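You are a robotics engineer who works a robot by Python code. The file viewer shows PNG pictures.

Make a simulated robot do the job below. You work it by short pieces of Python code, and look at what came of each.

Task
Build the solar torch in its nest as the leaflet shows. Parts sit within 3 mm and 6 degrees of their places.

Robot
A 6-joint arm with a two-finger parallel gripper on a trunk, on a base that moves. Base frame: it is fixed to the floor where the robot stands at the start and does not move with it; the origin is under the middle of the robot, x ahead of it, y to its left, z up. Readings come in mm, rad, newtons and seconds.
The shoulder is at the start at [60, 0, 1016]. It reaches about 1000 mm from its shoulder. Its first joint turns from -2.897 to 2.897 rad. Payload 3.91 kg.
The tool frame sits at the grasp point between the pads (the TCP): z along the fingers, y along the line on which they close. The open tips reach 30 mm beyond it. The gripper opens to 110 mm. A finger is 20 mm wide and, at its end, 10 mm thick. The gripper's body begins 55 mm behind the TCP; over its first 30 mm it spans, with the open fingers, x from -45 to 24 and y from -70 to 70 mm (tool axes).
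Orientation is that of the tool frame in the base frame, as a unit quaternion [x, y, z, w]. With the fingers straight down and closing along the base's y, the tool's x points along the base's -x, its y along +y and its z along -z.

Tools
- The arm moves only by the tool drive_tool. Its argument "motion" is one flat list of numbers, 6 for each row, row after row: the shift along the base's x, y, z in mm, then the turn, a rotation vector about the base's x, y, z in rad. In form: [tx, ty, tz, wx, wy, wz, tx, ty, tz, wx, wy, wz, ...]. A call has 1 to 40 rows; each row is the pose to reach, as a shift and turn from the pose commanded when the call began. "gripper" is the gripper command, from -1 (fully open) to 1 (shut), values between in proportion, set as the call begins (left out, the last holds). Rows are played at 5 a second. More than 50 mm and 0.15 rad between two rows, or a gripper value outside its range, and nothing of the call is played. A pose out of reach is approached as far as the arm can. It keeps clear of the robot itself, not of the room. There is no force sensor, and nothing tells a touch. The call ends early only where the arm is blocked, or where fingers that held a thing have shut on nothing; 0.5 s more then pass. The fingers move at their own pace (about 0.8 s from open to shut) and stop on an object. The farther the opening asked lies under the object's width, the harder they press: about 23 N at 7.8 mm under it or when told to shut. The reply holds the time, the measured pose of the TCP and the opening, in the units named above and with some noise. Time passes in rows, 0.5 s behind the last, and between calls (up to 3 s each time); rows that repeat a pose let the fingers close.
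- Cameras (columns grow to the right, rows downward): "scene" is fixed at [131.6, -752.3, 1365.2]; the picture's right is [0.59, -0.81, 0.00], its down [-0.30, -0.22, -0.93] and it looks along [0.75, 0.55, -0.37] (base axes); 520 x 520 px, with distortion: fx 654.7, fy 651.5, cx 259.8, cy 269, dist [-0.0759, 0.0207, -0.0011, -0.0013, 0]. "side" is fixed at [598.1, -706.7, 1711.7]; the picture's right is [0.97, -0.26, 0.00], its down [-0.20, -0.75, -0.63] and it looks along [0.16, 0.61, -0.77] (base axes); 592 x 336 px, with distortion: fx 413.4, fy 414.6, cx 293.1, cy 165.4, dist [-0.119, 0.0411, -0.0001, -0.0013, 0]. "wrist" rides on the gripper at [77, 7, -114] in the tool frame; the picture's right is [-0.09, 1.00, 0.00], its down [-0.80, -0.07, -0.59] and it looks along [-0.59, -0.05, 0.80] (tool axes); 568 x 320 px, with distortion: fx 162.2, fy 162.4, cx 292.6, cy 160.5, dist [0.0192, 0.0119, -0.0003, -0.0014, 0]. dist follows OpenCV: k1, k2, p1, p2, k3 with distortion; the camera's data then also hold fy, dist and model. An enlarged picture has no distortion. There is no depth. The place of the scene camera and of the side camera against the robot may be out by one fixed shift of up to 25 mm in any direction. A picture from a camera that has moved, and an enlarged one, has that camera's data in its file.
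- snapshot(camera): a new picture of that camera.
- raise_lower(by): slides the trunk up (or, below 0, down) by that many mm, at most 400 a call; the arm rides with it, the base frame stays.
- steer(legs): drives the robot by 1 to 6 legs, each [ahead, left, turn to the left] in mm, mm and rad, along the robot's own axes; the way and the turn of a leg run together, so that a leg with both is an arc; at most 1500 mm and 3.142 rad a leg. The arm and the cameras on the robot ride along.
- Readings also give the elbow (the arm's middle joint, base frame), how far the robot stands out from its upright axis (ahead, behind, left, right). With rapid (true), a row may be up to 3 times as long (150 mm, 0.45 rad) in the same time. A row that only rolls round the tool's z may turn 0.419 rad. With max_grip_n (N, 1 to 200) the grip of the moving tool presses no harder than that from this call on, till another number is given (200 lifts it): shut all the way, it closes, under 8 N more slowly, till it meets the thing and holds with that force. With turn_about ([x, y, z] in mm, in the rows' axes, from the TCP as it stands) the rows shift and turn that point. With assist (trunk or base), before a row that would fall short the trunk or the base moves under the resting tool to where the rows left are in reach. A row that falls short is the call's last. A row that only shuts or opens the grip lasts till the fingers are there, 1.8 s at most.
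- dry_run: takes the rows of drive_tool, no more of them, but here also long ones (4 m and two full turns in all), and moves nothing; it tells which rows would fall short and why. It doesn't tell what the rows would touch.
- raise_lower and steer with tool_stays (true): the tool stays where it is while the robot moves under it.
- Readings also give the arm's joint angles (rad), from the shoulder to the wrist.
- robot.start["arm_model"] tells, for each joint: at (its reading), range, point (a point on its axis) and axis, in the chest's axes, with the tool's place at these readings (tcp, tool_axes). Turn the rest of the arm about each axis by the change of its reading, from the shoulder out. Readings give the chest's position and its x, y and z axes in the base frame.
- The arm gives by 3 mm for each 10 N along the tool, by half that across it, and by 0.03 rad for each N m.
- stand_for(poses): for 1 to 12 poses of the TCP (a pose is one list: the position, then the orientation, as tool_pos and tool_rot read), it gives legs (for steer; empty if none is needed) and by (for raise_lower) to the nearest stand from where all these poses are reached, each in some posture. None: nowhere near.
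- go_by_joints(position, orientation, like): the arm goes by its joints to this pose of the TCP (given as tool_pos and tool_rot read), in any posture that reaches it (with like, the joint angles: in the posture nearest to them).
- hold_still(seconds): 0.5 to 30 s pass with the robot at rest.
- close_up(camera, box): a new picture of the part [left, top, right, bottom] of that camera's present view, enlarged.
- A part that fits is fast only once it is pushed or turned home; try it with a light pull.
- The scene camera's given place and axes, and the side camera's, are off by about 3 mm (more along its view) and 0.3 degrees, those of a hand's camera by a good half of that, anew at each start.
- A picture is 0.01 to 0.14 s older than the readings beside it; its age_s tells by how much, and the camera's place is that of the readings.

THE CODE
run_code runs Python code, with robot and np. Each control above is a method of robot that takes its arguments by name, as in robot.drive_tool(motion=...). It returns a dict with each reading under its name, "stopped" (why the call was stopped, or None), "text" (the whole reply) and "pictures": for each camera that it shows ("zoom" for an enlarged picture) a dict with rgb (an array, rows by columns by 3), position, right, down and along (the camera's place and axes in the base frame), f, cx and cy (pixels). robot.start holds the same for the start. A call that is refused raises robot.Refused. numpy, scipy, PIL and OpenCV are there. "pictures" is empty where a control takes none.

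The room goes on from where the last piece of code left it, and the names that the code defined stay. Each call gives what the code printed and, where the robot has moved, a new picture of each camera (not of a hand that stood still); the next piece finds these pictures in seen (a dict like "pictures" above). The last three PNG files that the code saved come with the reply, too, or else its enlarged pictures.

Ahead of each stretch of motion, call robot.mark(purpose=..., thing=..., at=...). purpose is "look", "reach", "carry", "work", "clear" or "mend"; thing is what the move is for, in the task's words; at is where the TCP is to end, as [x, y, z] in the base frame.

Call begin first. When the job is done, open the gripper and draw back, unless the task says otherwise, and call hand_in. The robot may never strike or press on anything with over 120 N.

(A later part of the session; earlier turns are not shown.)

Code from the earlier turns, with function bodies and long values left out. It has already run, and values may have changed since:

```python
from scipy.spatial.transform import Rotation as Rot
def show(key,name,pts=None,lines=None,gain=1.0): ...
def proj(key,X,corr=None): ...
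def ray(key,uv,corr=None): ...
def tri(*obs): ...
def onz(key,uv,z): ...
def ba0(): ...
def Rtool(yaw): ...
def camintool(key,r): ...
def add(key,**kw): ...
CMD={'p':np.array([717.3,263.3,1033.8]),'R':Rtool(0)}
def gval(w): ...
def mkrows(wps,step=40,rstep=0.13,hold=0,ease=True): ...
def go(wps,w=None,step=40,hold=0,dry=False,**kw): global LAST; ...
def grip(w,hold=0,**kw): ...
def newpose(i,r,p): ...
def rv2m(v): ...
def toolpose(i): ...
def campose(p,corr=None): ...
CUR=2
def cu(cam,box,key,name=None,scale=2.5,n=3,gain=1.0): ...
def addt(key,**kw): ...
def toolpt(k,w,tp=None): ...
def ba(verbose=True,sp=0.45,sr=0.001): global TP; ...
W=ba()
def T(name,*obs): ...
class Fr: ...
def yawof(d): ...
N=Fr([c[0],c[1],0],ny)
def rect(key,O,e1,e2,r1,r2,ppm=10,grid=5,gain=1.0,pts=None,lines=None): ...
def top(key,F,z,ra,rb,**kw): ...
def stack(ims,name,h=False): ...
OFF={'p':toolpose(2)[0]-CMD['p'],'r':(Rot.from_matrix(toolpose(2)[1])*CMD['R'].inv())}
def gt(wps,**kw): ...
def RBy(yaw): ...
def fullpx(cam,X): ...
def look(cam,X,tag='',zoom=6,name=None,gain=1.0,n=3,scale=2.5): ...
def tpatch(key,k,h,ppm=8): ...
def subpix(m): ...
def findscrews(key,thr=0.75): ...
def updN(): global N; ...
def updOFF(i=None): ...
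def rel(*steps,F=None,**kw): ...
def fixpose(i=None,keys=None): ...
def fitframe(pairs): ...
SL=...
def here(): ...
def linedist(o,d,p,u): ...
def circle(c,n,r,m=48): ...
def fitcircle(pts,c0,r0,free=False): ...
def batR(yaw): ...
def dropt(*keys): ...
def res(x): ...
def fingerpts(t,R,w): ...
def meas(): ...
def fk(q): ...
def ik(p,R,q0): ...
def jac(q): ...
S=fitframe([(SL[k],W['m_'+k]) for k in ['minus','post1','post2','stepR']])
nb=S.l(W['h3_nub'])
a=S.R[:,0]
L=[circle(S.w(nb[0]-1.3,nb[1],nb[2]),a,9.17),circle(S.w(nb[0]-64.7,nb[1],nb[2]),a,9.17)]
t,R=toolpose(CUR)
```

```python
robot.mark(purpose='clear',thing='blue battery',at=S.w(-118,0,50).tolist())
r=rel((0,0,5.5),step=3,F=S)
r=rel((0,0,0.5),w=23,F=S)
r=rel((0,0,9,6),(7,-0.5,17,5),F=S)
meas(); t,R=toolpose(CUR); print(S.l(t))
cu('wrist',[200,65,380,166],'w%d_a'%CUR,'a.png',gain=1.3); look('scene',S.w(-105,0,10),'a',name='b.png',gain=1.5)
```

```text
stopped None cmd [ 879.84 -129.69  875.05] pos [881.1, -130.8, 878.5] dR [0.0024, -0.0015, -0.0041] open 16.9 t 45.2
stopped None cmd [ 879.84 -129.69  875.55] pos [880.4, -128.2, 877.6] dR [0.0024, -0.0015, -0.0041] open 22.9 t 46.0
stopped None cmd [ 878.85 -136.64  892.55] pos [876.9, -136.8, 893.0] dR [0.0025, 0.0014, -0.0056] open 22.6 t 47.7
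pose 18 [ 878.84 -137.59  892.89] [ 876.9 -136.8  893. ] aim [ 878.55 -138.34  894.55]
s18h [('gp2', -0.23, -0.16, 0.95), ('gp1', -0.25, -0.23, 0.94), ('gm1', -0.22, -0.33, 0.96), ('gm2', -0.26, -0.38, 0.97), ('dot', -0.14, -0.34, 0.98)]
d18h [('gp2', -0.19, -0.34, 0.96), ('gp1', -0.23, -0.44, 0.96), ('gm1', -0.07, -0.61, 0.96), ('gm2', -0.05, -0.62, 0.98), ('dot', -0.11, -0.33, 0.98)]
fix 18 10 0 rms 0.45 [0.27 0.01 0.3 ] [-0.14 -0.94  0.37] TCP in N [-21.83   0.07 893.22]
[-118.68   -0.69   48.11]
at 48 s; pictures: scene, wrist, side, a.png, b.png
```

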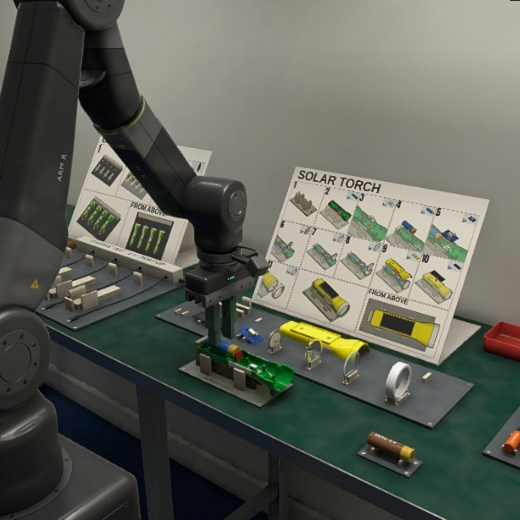

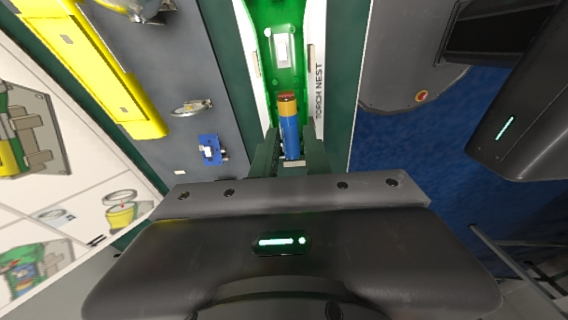

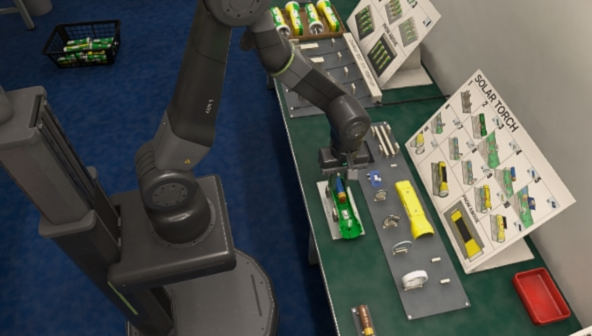

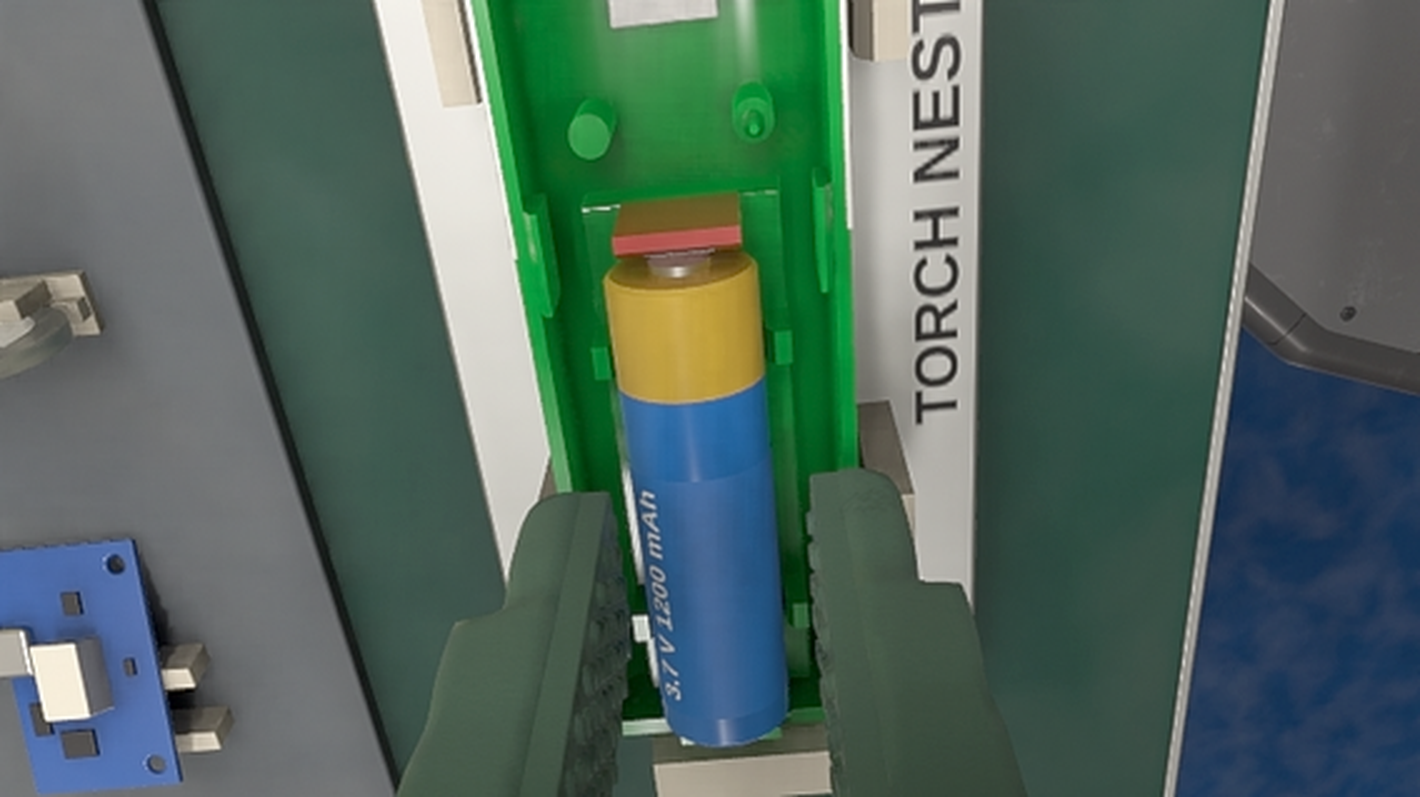

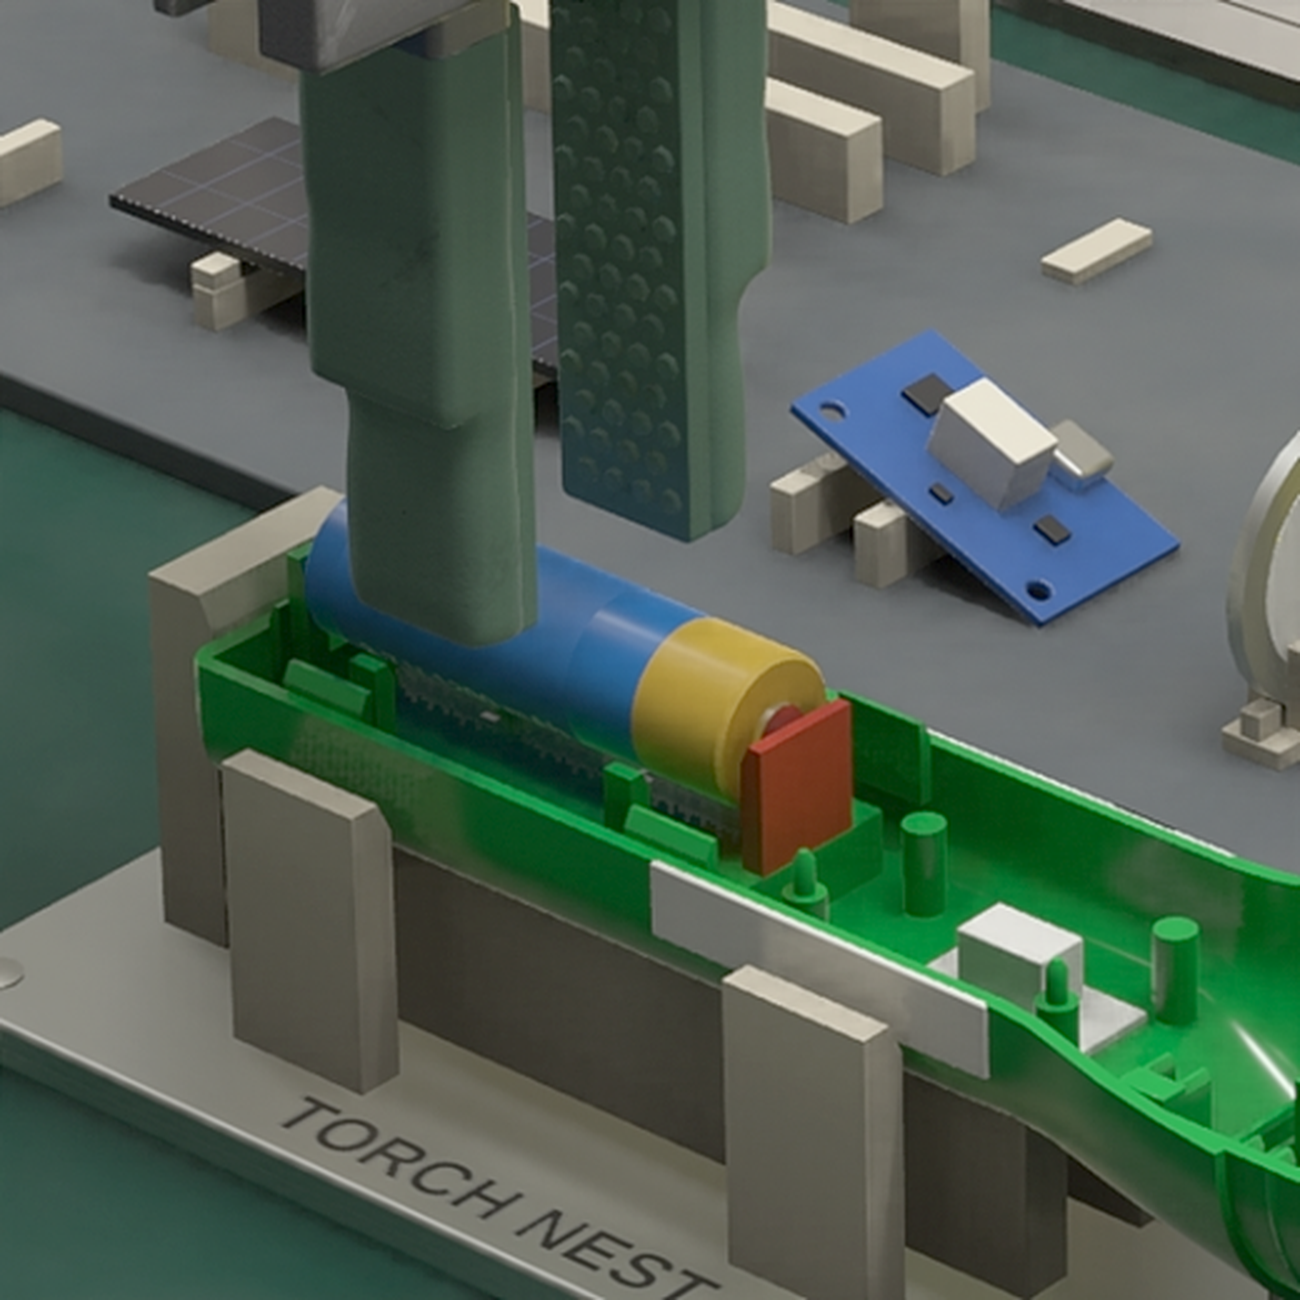

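```python
robot.mark(purpose='work',thing='blue battery',at=S.w(-118.5,0,42.2).tolist())
r=grip(0)
r=rel((0,0,-11),step=2,F=S)
meas(); t,R=toolpose(CUR); print(S.l(t), t-CMD['p'])
cu('wrist',[200,65,380,166],'w%d_a'%CUR,'a.png',gain=1.3); look('scene',S.w(-105,0,10),'a',name='b.png',gain=1.5)
```

```text
stopped None cmd [ 878.85 -136.64  892.55] pos [877.7, -136.6, 894.4] dR [-0.0004, 0.0015, -0.0056] open 0.0 t 48.5
stopped None cmd [ 878.85 -136.64  881.55] pos [879.0, -137.8, 887.5] dR [0.0038, -0.0001, -0.0013] open 0.0 t 49.9
pose 19 [ 877.87 -136.93  887.12] [ 879.  -137.8  887.5] aim [ 878.55 -138.34  883.55]
s19h [('gp2', -0.7, 0.95, 0.92), ('gp1', -0.77, 0.94, 0.94), ('gm1', -0.82, 0.96, 0.95), ('gm2', -0.86, 0.99, 0.95), ('dot', -0.66, 0.87, 0.98)]
d19h [('gp2', -0.35, 1.34, 0.97), ('gp1', -0.29, 1.3, 0.97), ('gm1', -0.26, 1.37, 0.98), ('gm2', -0.26, 1.36, 0.97), ('dot', -0.36, 1.42, 0.98)]
fix 19 10 0 rms 0.34 [ 0.02 -0.64 -0.53] [ 0.03  0.11 -0.11] TCP in N [-21.32  -0.2  886.71]
[-118.18   -0.96   41.6 ] [-0.63 -1.19  5.15]
at 50 s; pictures: scene, wrist, side, a.png, b.png
```

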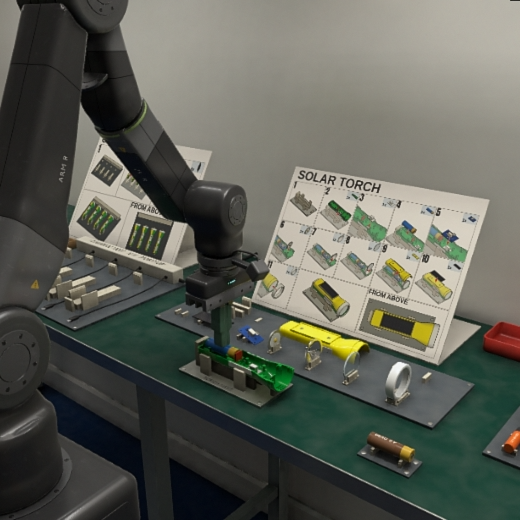

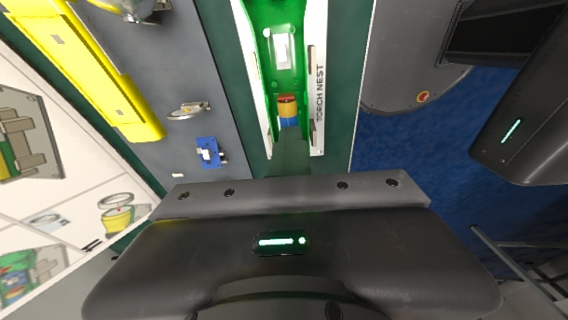

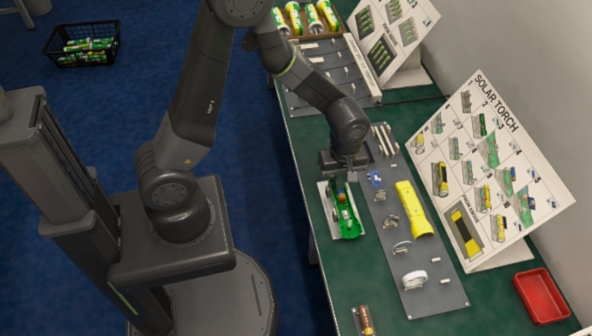

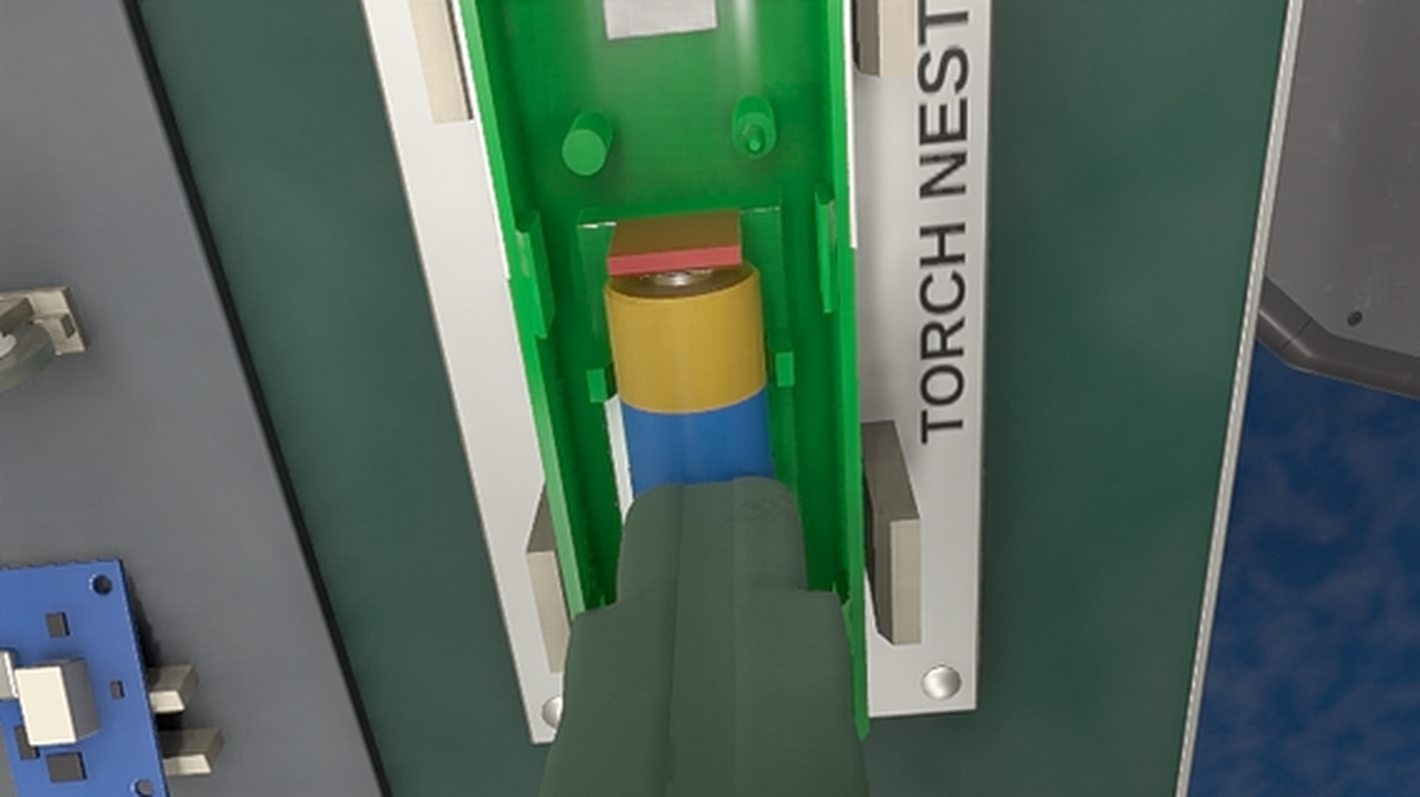

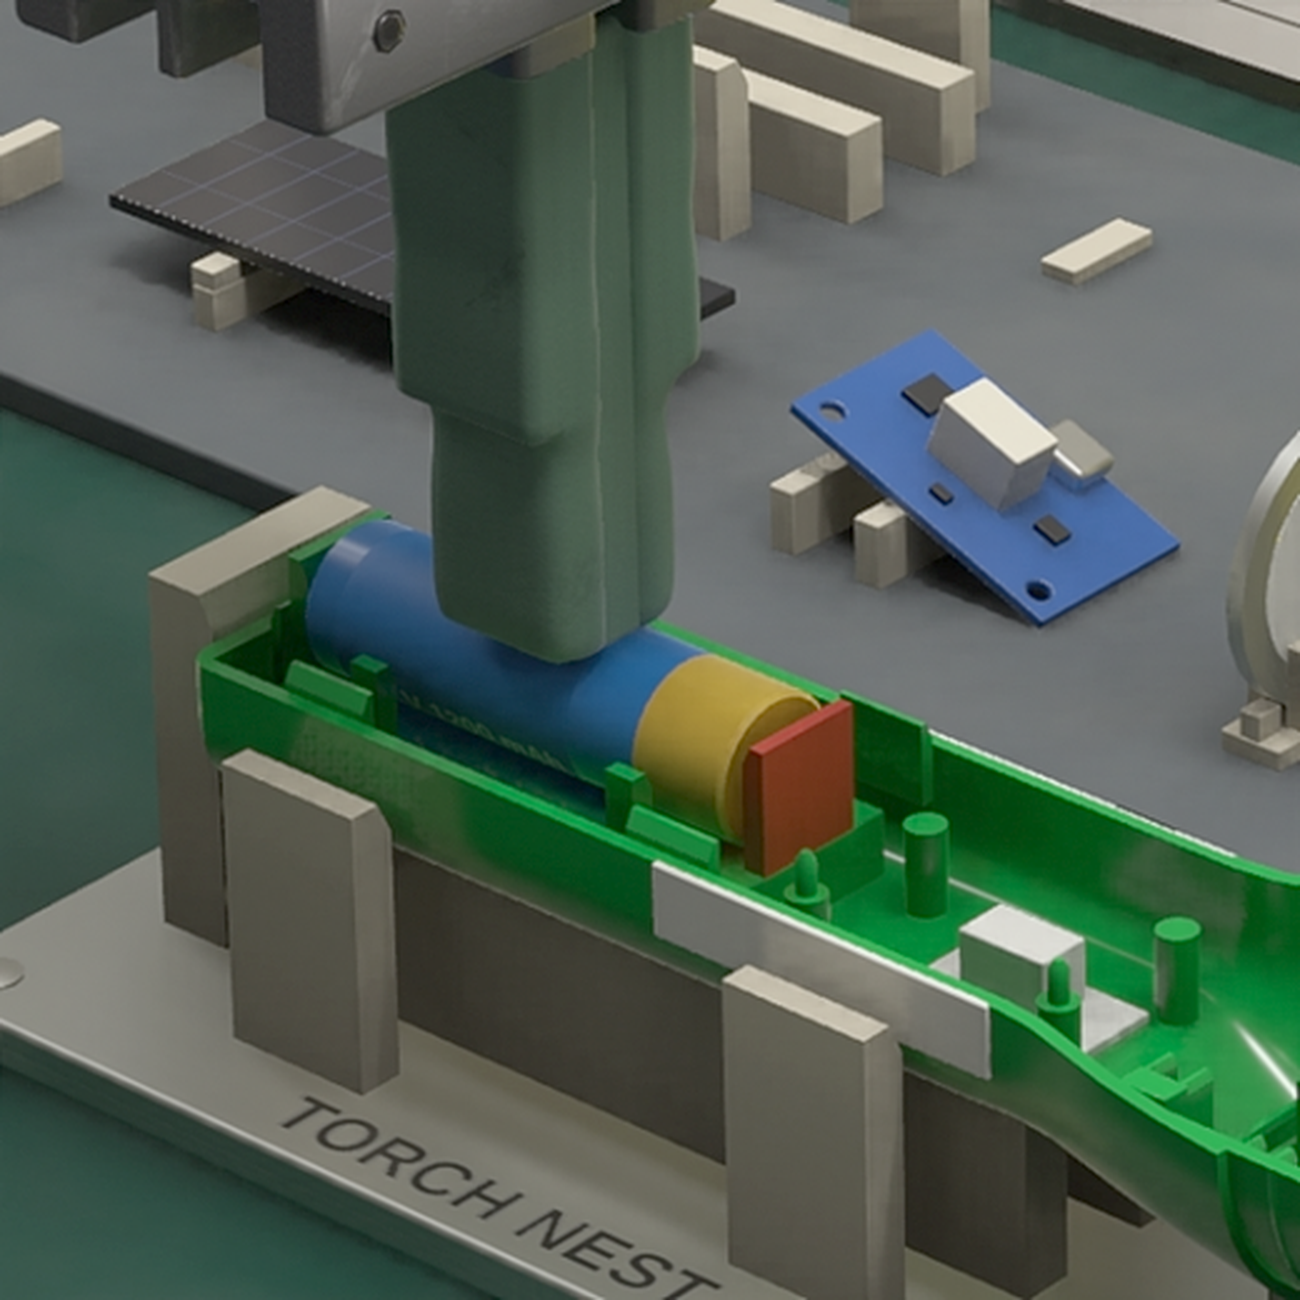

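```python
look('side',S.w(-60,0,0),'a',name='c.png',gain=1.3)
a=S.R[:,0]; L=[circle(S.w(-87.3,0,3.05),a,9.1),circle(S.w(-150.3,0,3.05),a,9.1),circle(S.w(-99.6,0,3.05),a,9.1)]
show('s19a','b.png',lines=L,gain=1.5)
for k in ['pcbh1','pcbh2','pcbc2','pcbc3','con1','con2','con3','con4']: print(k,N.l(W[k]))
ea=(W['pcbh2']-W['pcbh1'])+(W['pcbc3']-W['pcbc2']); ea/=np.linalg.norm(ea)
Q=np.array([W[k] for k in ['pcbh1','pcbh2','pcbc2','pcbc3']]); en=np.linalg.svd(Q-Q.mean(0))[2][2]; en*=np.sign(en[2]); eb=np.cross(en,ea); en=np.cross(ea,eb)
print(N.R.T@ea,N.R.T@eb,N.R.T@en)
cc=np.mean([W['con%d'%i] for i in range(1,5)],0); hc=(cc-Q.mean(0))@en; C=Fr(cc-en*hc,0); C.R=np.array([ea,eb,en]).T
for k in ['pcbh1','pcbh2','pcbc2','pcbc3','con1','con2','con3','con4']: print(k,C.l(W[k]))
print('usb',C.l(tri(('w4_p',(607,574)),('s_g',(1214,1236)),('d_p',(531,272)))[0]),C.l(tri(('w4_p',(655,571)),('s_g',(1176,1255)),('d_p',(501,279)))[0]))
stack([rect(k,C.o,ea,eb,(-25,25),(-18,18),ppm=14) for k in ['w4_p','d_p']],'a.png',h=True)
```

```text
pcbh1 [-76.03 107.45 822.2 ]
pcbh2 [-43.04 107.67 808.21]
pcbc2 [-79.89 130.28 823.54]
pcbc3 [-39.57 130.59 806.45]
con1 [-62.59 112.78 826.16]
con2 [-62.81 120.88 825.67]
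con3 [-51.01 120.81 820.74]
con4 [-50.9  112.84 820.97]
[ 0.92  0.01 -0.39] [-0.01  1.   -0.01] [0.39 0.01 0.92]
pcbh1 [-17.28  -9.16   0.  ]
pcbh2 [18.56 -9.18 -0.  ]
pcbc2 [-21.2   13.69  -0.  ]
pcbc3 [22.59 13.72  0.  ]
con1 [-6.42 -4.01  8.95]
con2 [-6.37  4.1   8.52]
con3 [6.42 3.94 8.58]
con4 [ 6.38 -4.03  8.74]
usb [ 9.   14.56  2.5 ] [9.09 8.42 2.68]
at 50 s; pictures: c.png, b.png, a.png
```

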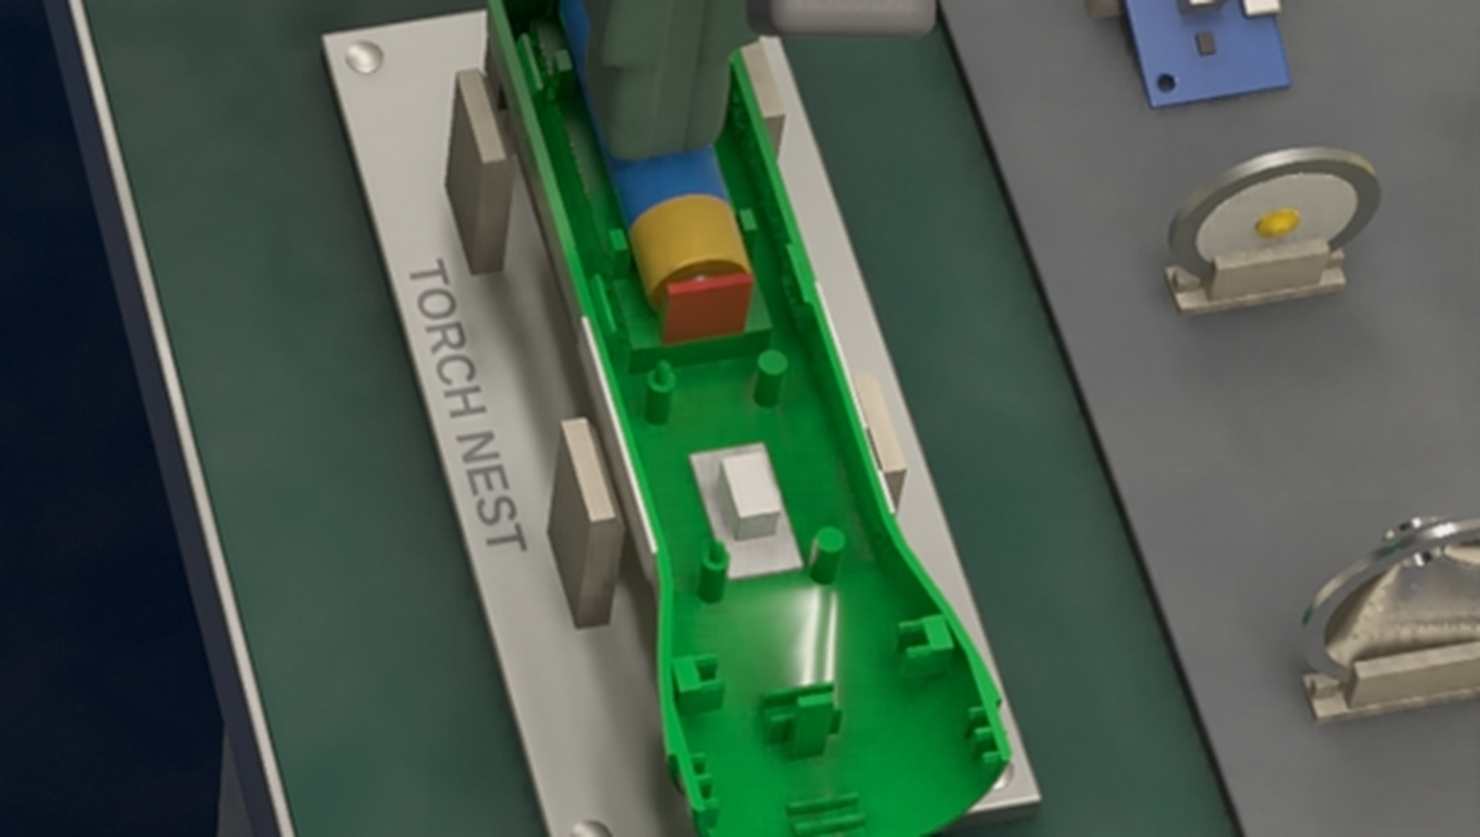

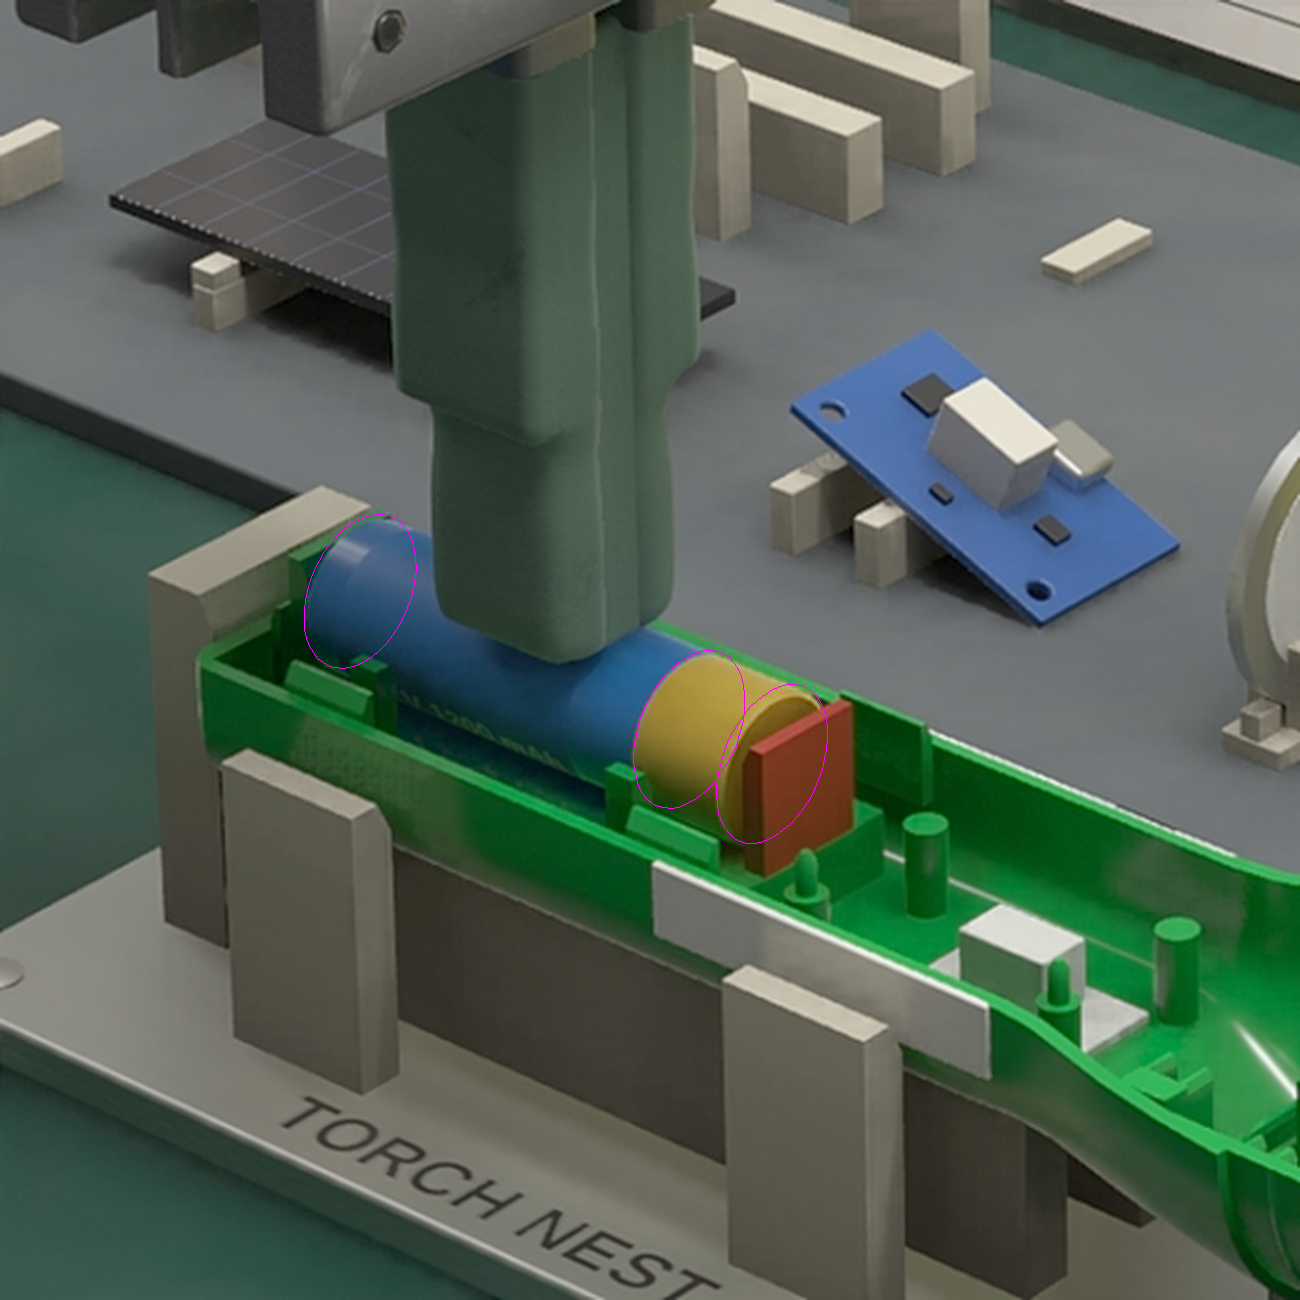

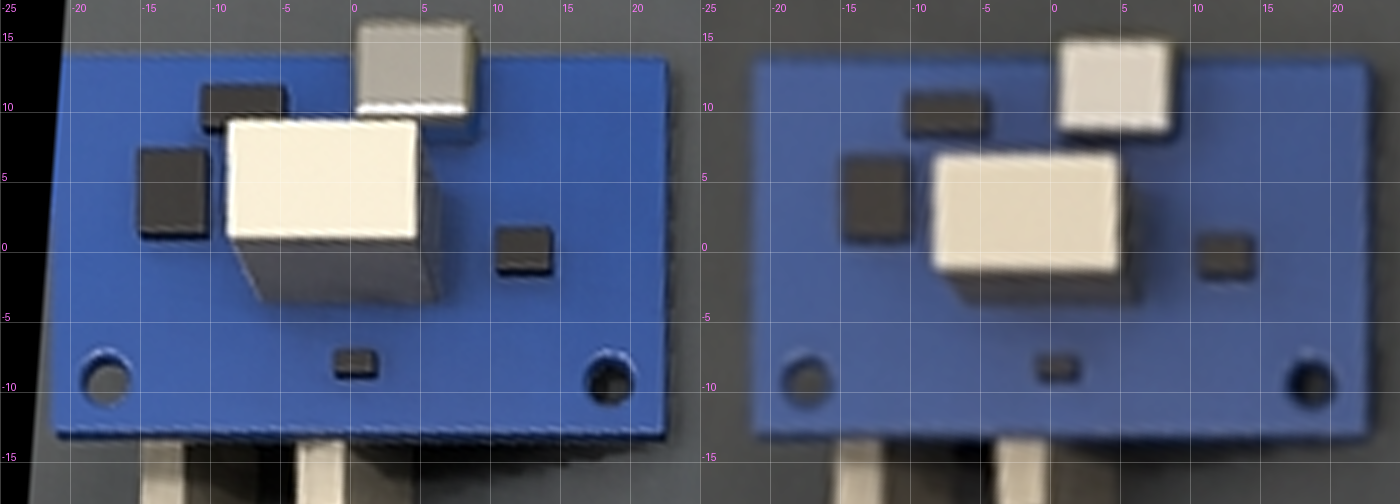

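```python
r=rel((0,0,-3),step=1.5,F=S)
meas(); print(S.l(toolpose(CUR)[0]))
eb=np.cross([0,0,1],ea); eb/=np.linalg.norm(eb); en=np.cross(ea,eb); C=Fr(cc-en*hc,0); C.R=np.array([ea,eb,en]).T
Rc=Rot.from_matrix(np.array([ea,-eb,-en]).T)
OFF['p']=np.array([0.0,-1.2,1.8]); OFF['r']=Rot.from_rotvec([0.0,0.001,0.0])
wps=[(S.w(-118.5,-0.5,58),None,12),(S.w(-118,25,68),Rot.from_rotvec([0.08,0,0])*RBy(S.yaw),30),(C.w(0,-6,72),Rc,35),(C.w(0,0,54),Rc,10),(C.w(0,0,43),Rc,5)]
gt(wps,dry=True)
robot.mark(purpose='reach',thing='blue circuit board',at=C.w(0,0,33.5).tolist())
r=gt(wps,w=18)
meas(); t,R=toolpose(CUR); print(C.l(t),(Rot.from_matrix(R)*Rc.inv()).as_rotvec()*1000)
cu('wrist',[240,100,340,156],'w%d_a'%CUR,'a.png',gain=1.2); look('scene',S.w(-50,0,0),'a',name='b.png',gain=1.5,n=4); look('side',S.w(-50,0,0),'a',name='c.png',gain=1.3,n=4)
```

```text
stopped None cmd [ 878.85 -136.64  878.55] pos [879.2, -137.8, 887.3] dR [0.0023, -0.0043, -0.0013] open 0.0 t 50.5
pose 20 [ 878.77 -137.39  886.38] [ 879.2 -137.8  887.3] aim [ 878.55 -138.34  880.55]
s20h [('gp2', 0.05, 0.52, 0.92), ('gp1', -0.03, 0.54, 0.94), ('gm1', -0.21, 0.66, 0.96), ('gm2', -0.3, 0.66, 0.95), ('dot', -0.04, 0.5, 0.98)]
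d20h [('gp2', 0.27, 0.58, 0.97), ('gp1', 0.3, 0.56, 0.97), ('gm1', 0.35, 0.78, 0.98), ('gm2', 0.32, 0.86, 0.98), ('dot', 0.24, 0.75, 0.98)]
fix 20 10 0 rms 0.48 [-0.42 -0.39 -0.27] [ 0.04  0.35 -0.91] TCP in N [-21.27   0.06 886.38]
[-118.13   -0.7    41.28]
12 every row is in reach
stopped None cmd [ 996.53 -122.16  853.17] pos [996.8, -123.8, 854.1] dR [-0.0008, 0.0031, -0.0025] open 18.1 t 53.4
pose 21 [ 996.73 -124.88  853.47] [ 996.8 -123.8  854.1] aim [ 996.53 -123.36  854.97]
s21h [('gp2', 1.15, -0.72, 0.86), ('gm1', 1.19, -0.9, 0.79), ('dot', 1.12, -0.83, 0.92)]
d21h [('gp2', 0.9, -1.29, 0.75)]
fix 21 4 0 rms 0.36 [-0.55  0.15  0.42] [-0.1  -0.43 -0.01] TCP in N [-42.37 116.66 854.08]
[ 1.33 -0.27 42.6 ] [-1.37  1.48 -2.11]
at 53 s; pictures: scene, wrist, side, a.png, b.png, c.png
```

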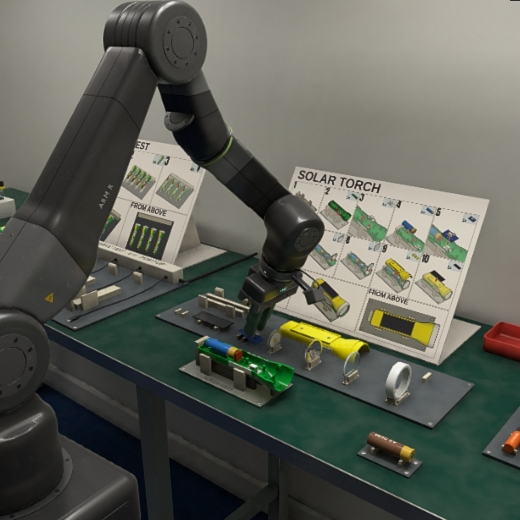

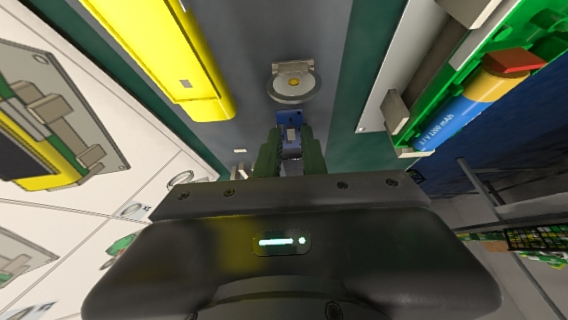

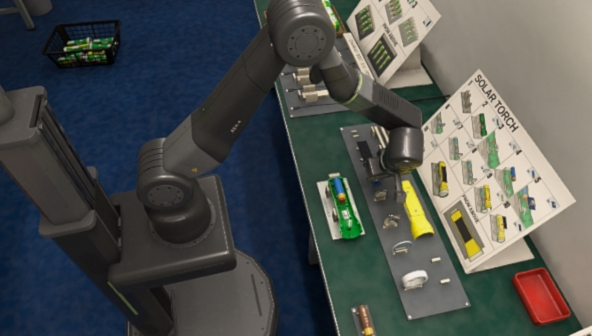

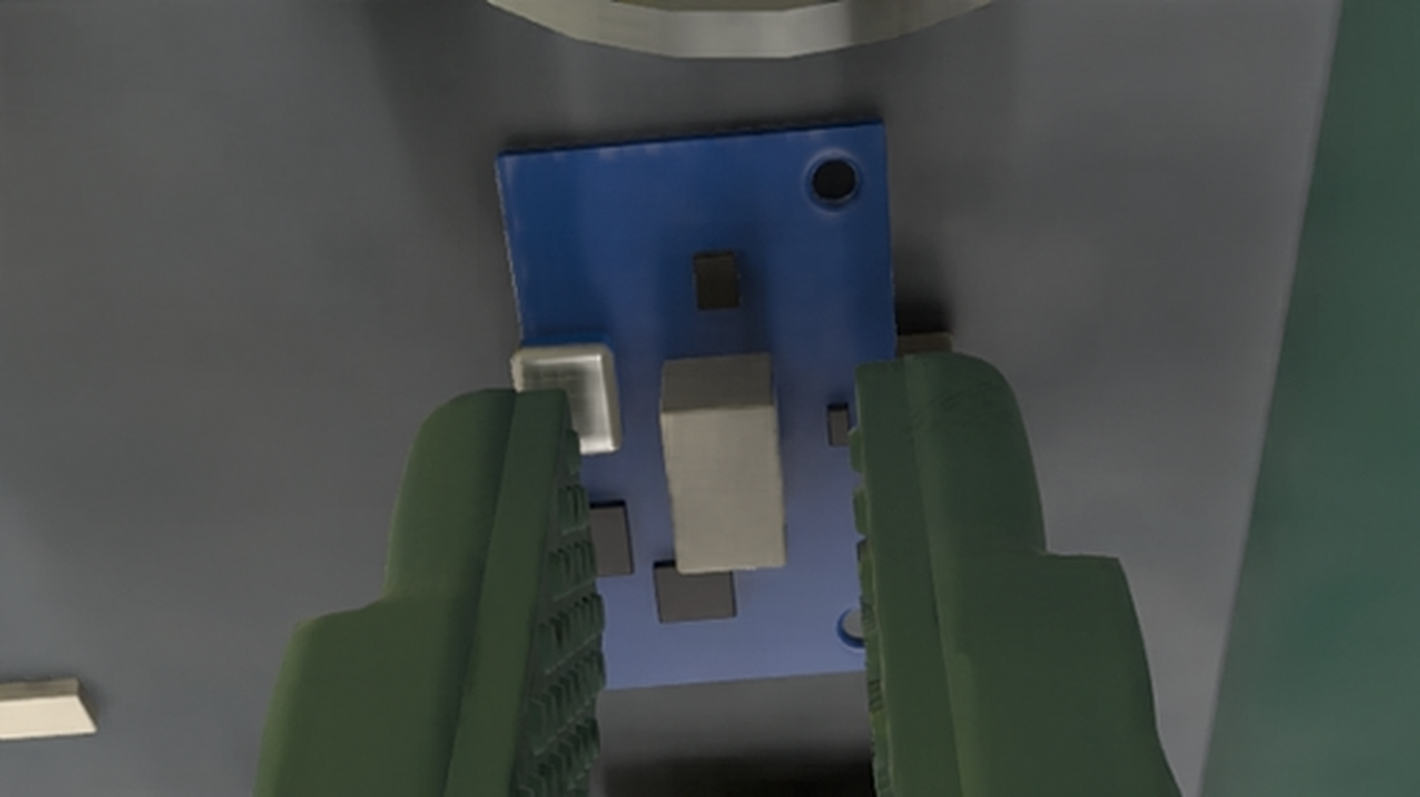

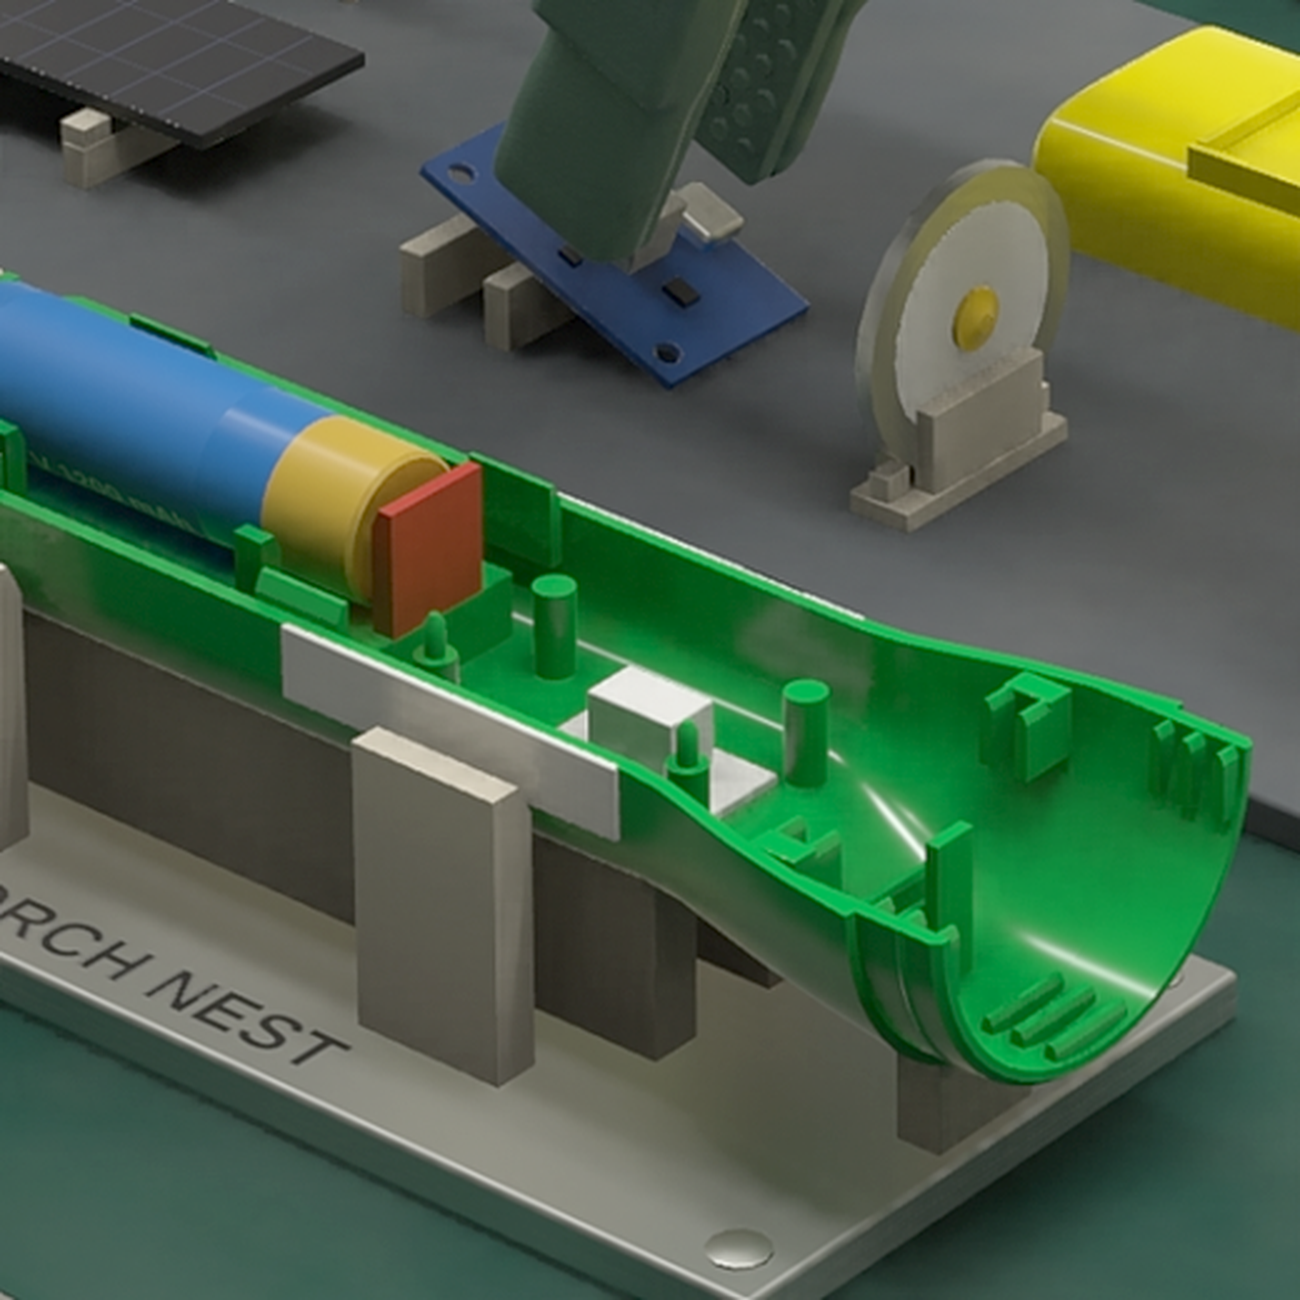

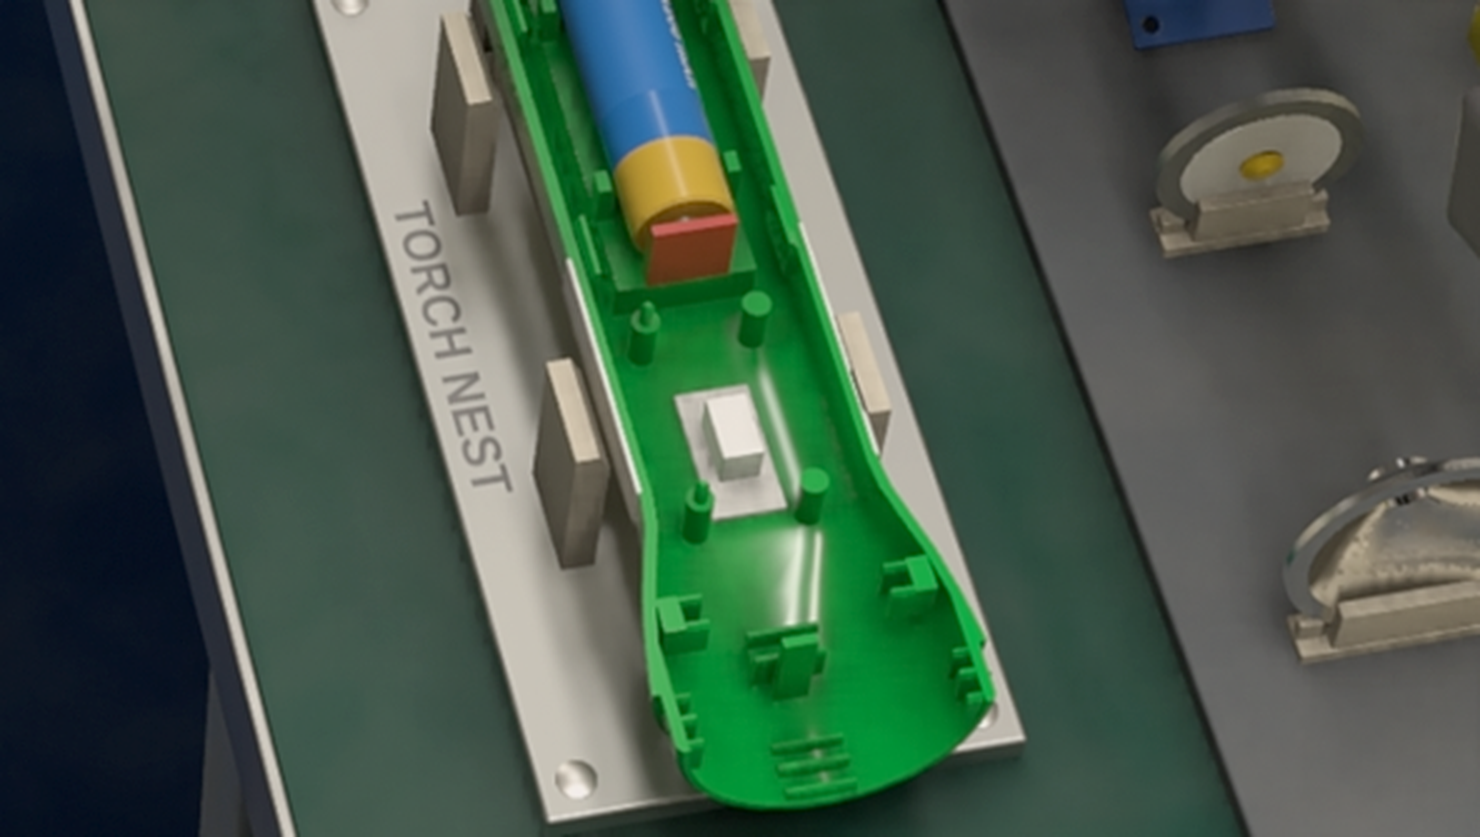

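```python
cu('wrist',[243,53,343,109],'w21_l','c.png')
add('w21_a',pcbh2=(832,183),pcbc3=(496,160),con3=(660,410),con4=(776,402),con1=(784,567),con2=(677,573))
fixpose(); t,R=toolpose(CUR); e=C.l(t); print(e)
print([C.l(ray('w21_a',uv)[0]+ray('w21_a',uv)[1]*((C.w(0,0,8.7)-ray('w21_a',uv)[0])@en)/(ray('w21_a',uv)[1]@en)) for uv in [(660,410),(776,402),(784,567),(677,573)]])
r=rel((-e[0],-e[1]*0.5,33.5-e[2]),step=2.5,F=C)
meas(); t,R=toolpose(CUR); print(C.l(t),(Rot.from_matrix(R)*Rc.inv()).as_rotvec()*1000)
cu('wrist',[240,100,340,156],'w%d_a'%CUR,'a.png',gain=1.2); look('scene',C.o,'a',name='b.png',gain=1.5)
```

```text
fix 21 4 6 rms 1.06 [-0.29  0.26  0.31] [-0.29 -0.88 -0.58] TCP in N [-42.5  116.91 853.97]
[ 1.26 -0.02 42.44]
[array([6.68, 3.85, 8.7 ]), array([ 6.54, -4.28,  8.7 ]), array([-6.58, -3.76,  8.7 ]), array([-6.35,  4.1 ,  8.7 ])]
stopped None cmd [ 996.81 -117.52  845.42] pos [997.0, -118.5, 847.4] dR [-0.0008, 0.0031, -0.0025] open 18.1 t 54.4
pose 22 [ 998.58 -120.14  845.23] [ 997.  -118.5  847.4] aim [ 996.81 -118.72  847.22]
s22h [('gp2', 1.7, -1.4, 0.89), ('gp1', 1.8, -1.48, 0.77), ('gm1', 1.83, -1.52, 0.8), ('dot', 1.76, -1.46, 0.95)]
d22h [('gp2', 1.6, -2.81, 0.82)]
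fix 22 5 0 rms 0.41 [-0.83  0.2   0.81] [-0.12 -0.26 -0.07] TCP in N [-47.39 117.41 846.69]
[-0.41  0.51 33.84] [-1.14  1.37 -2.2 ]
at 54 s; pictures: scene, wrist, side, c.png, a.png, b.png
```

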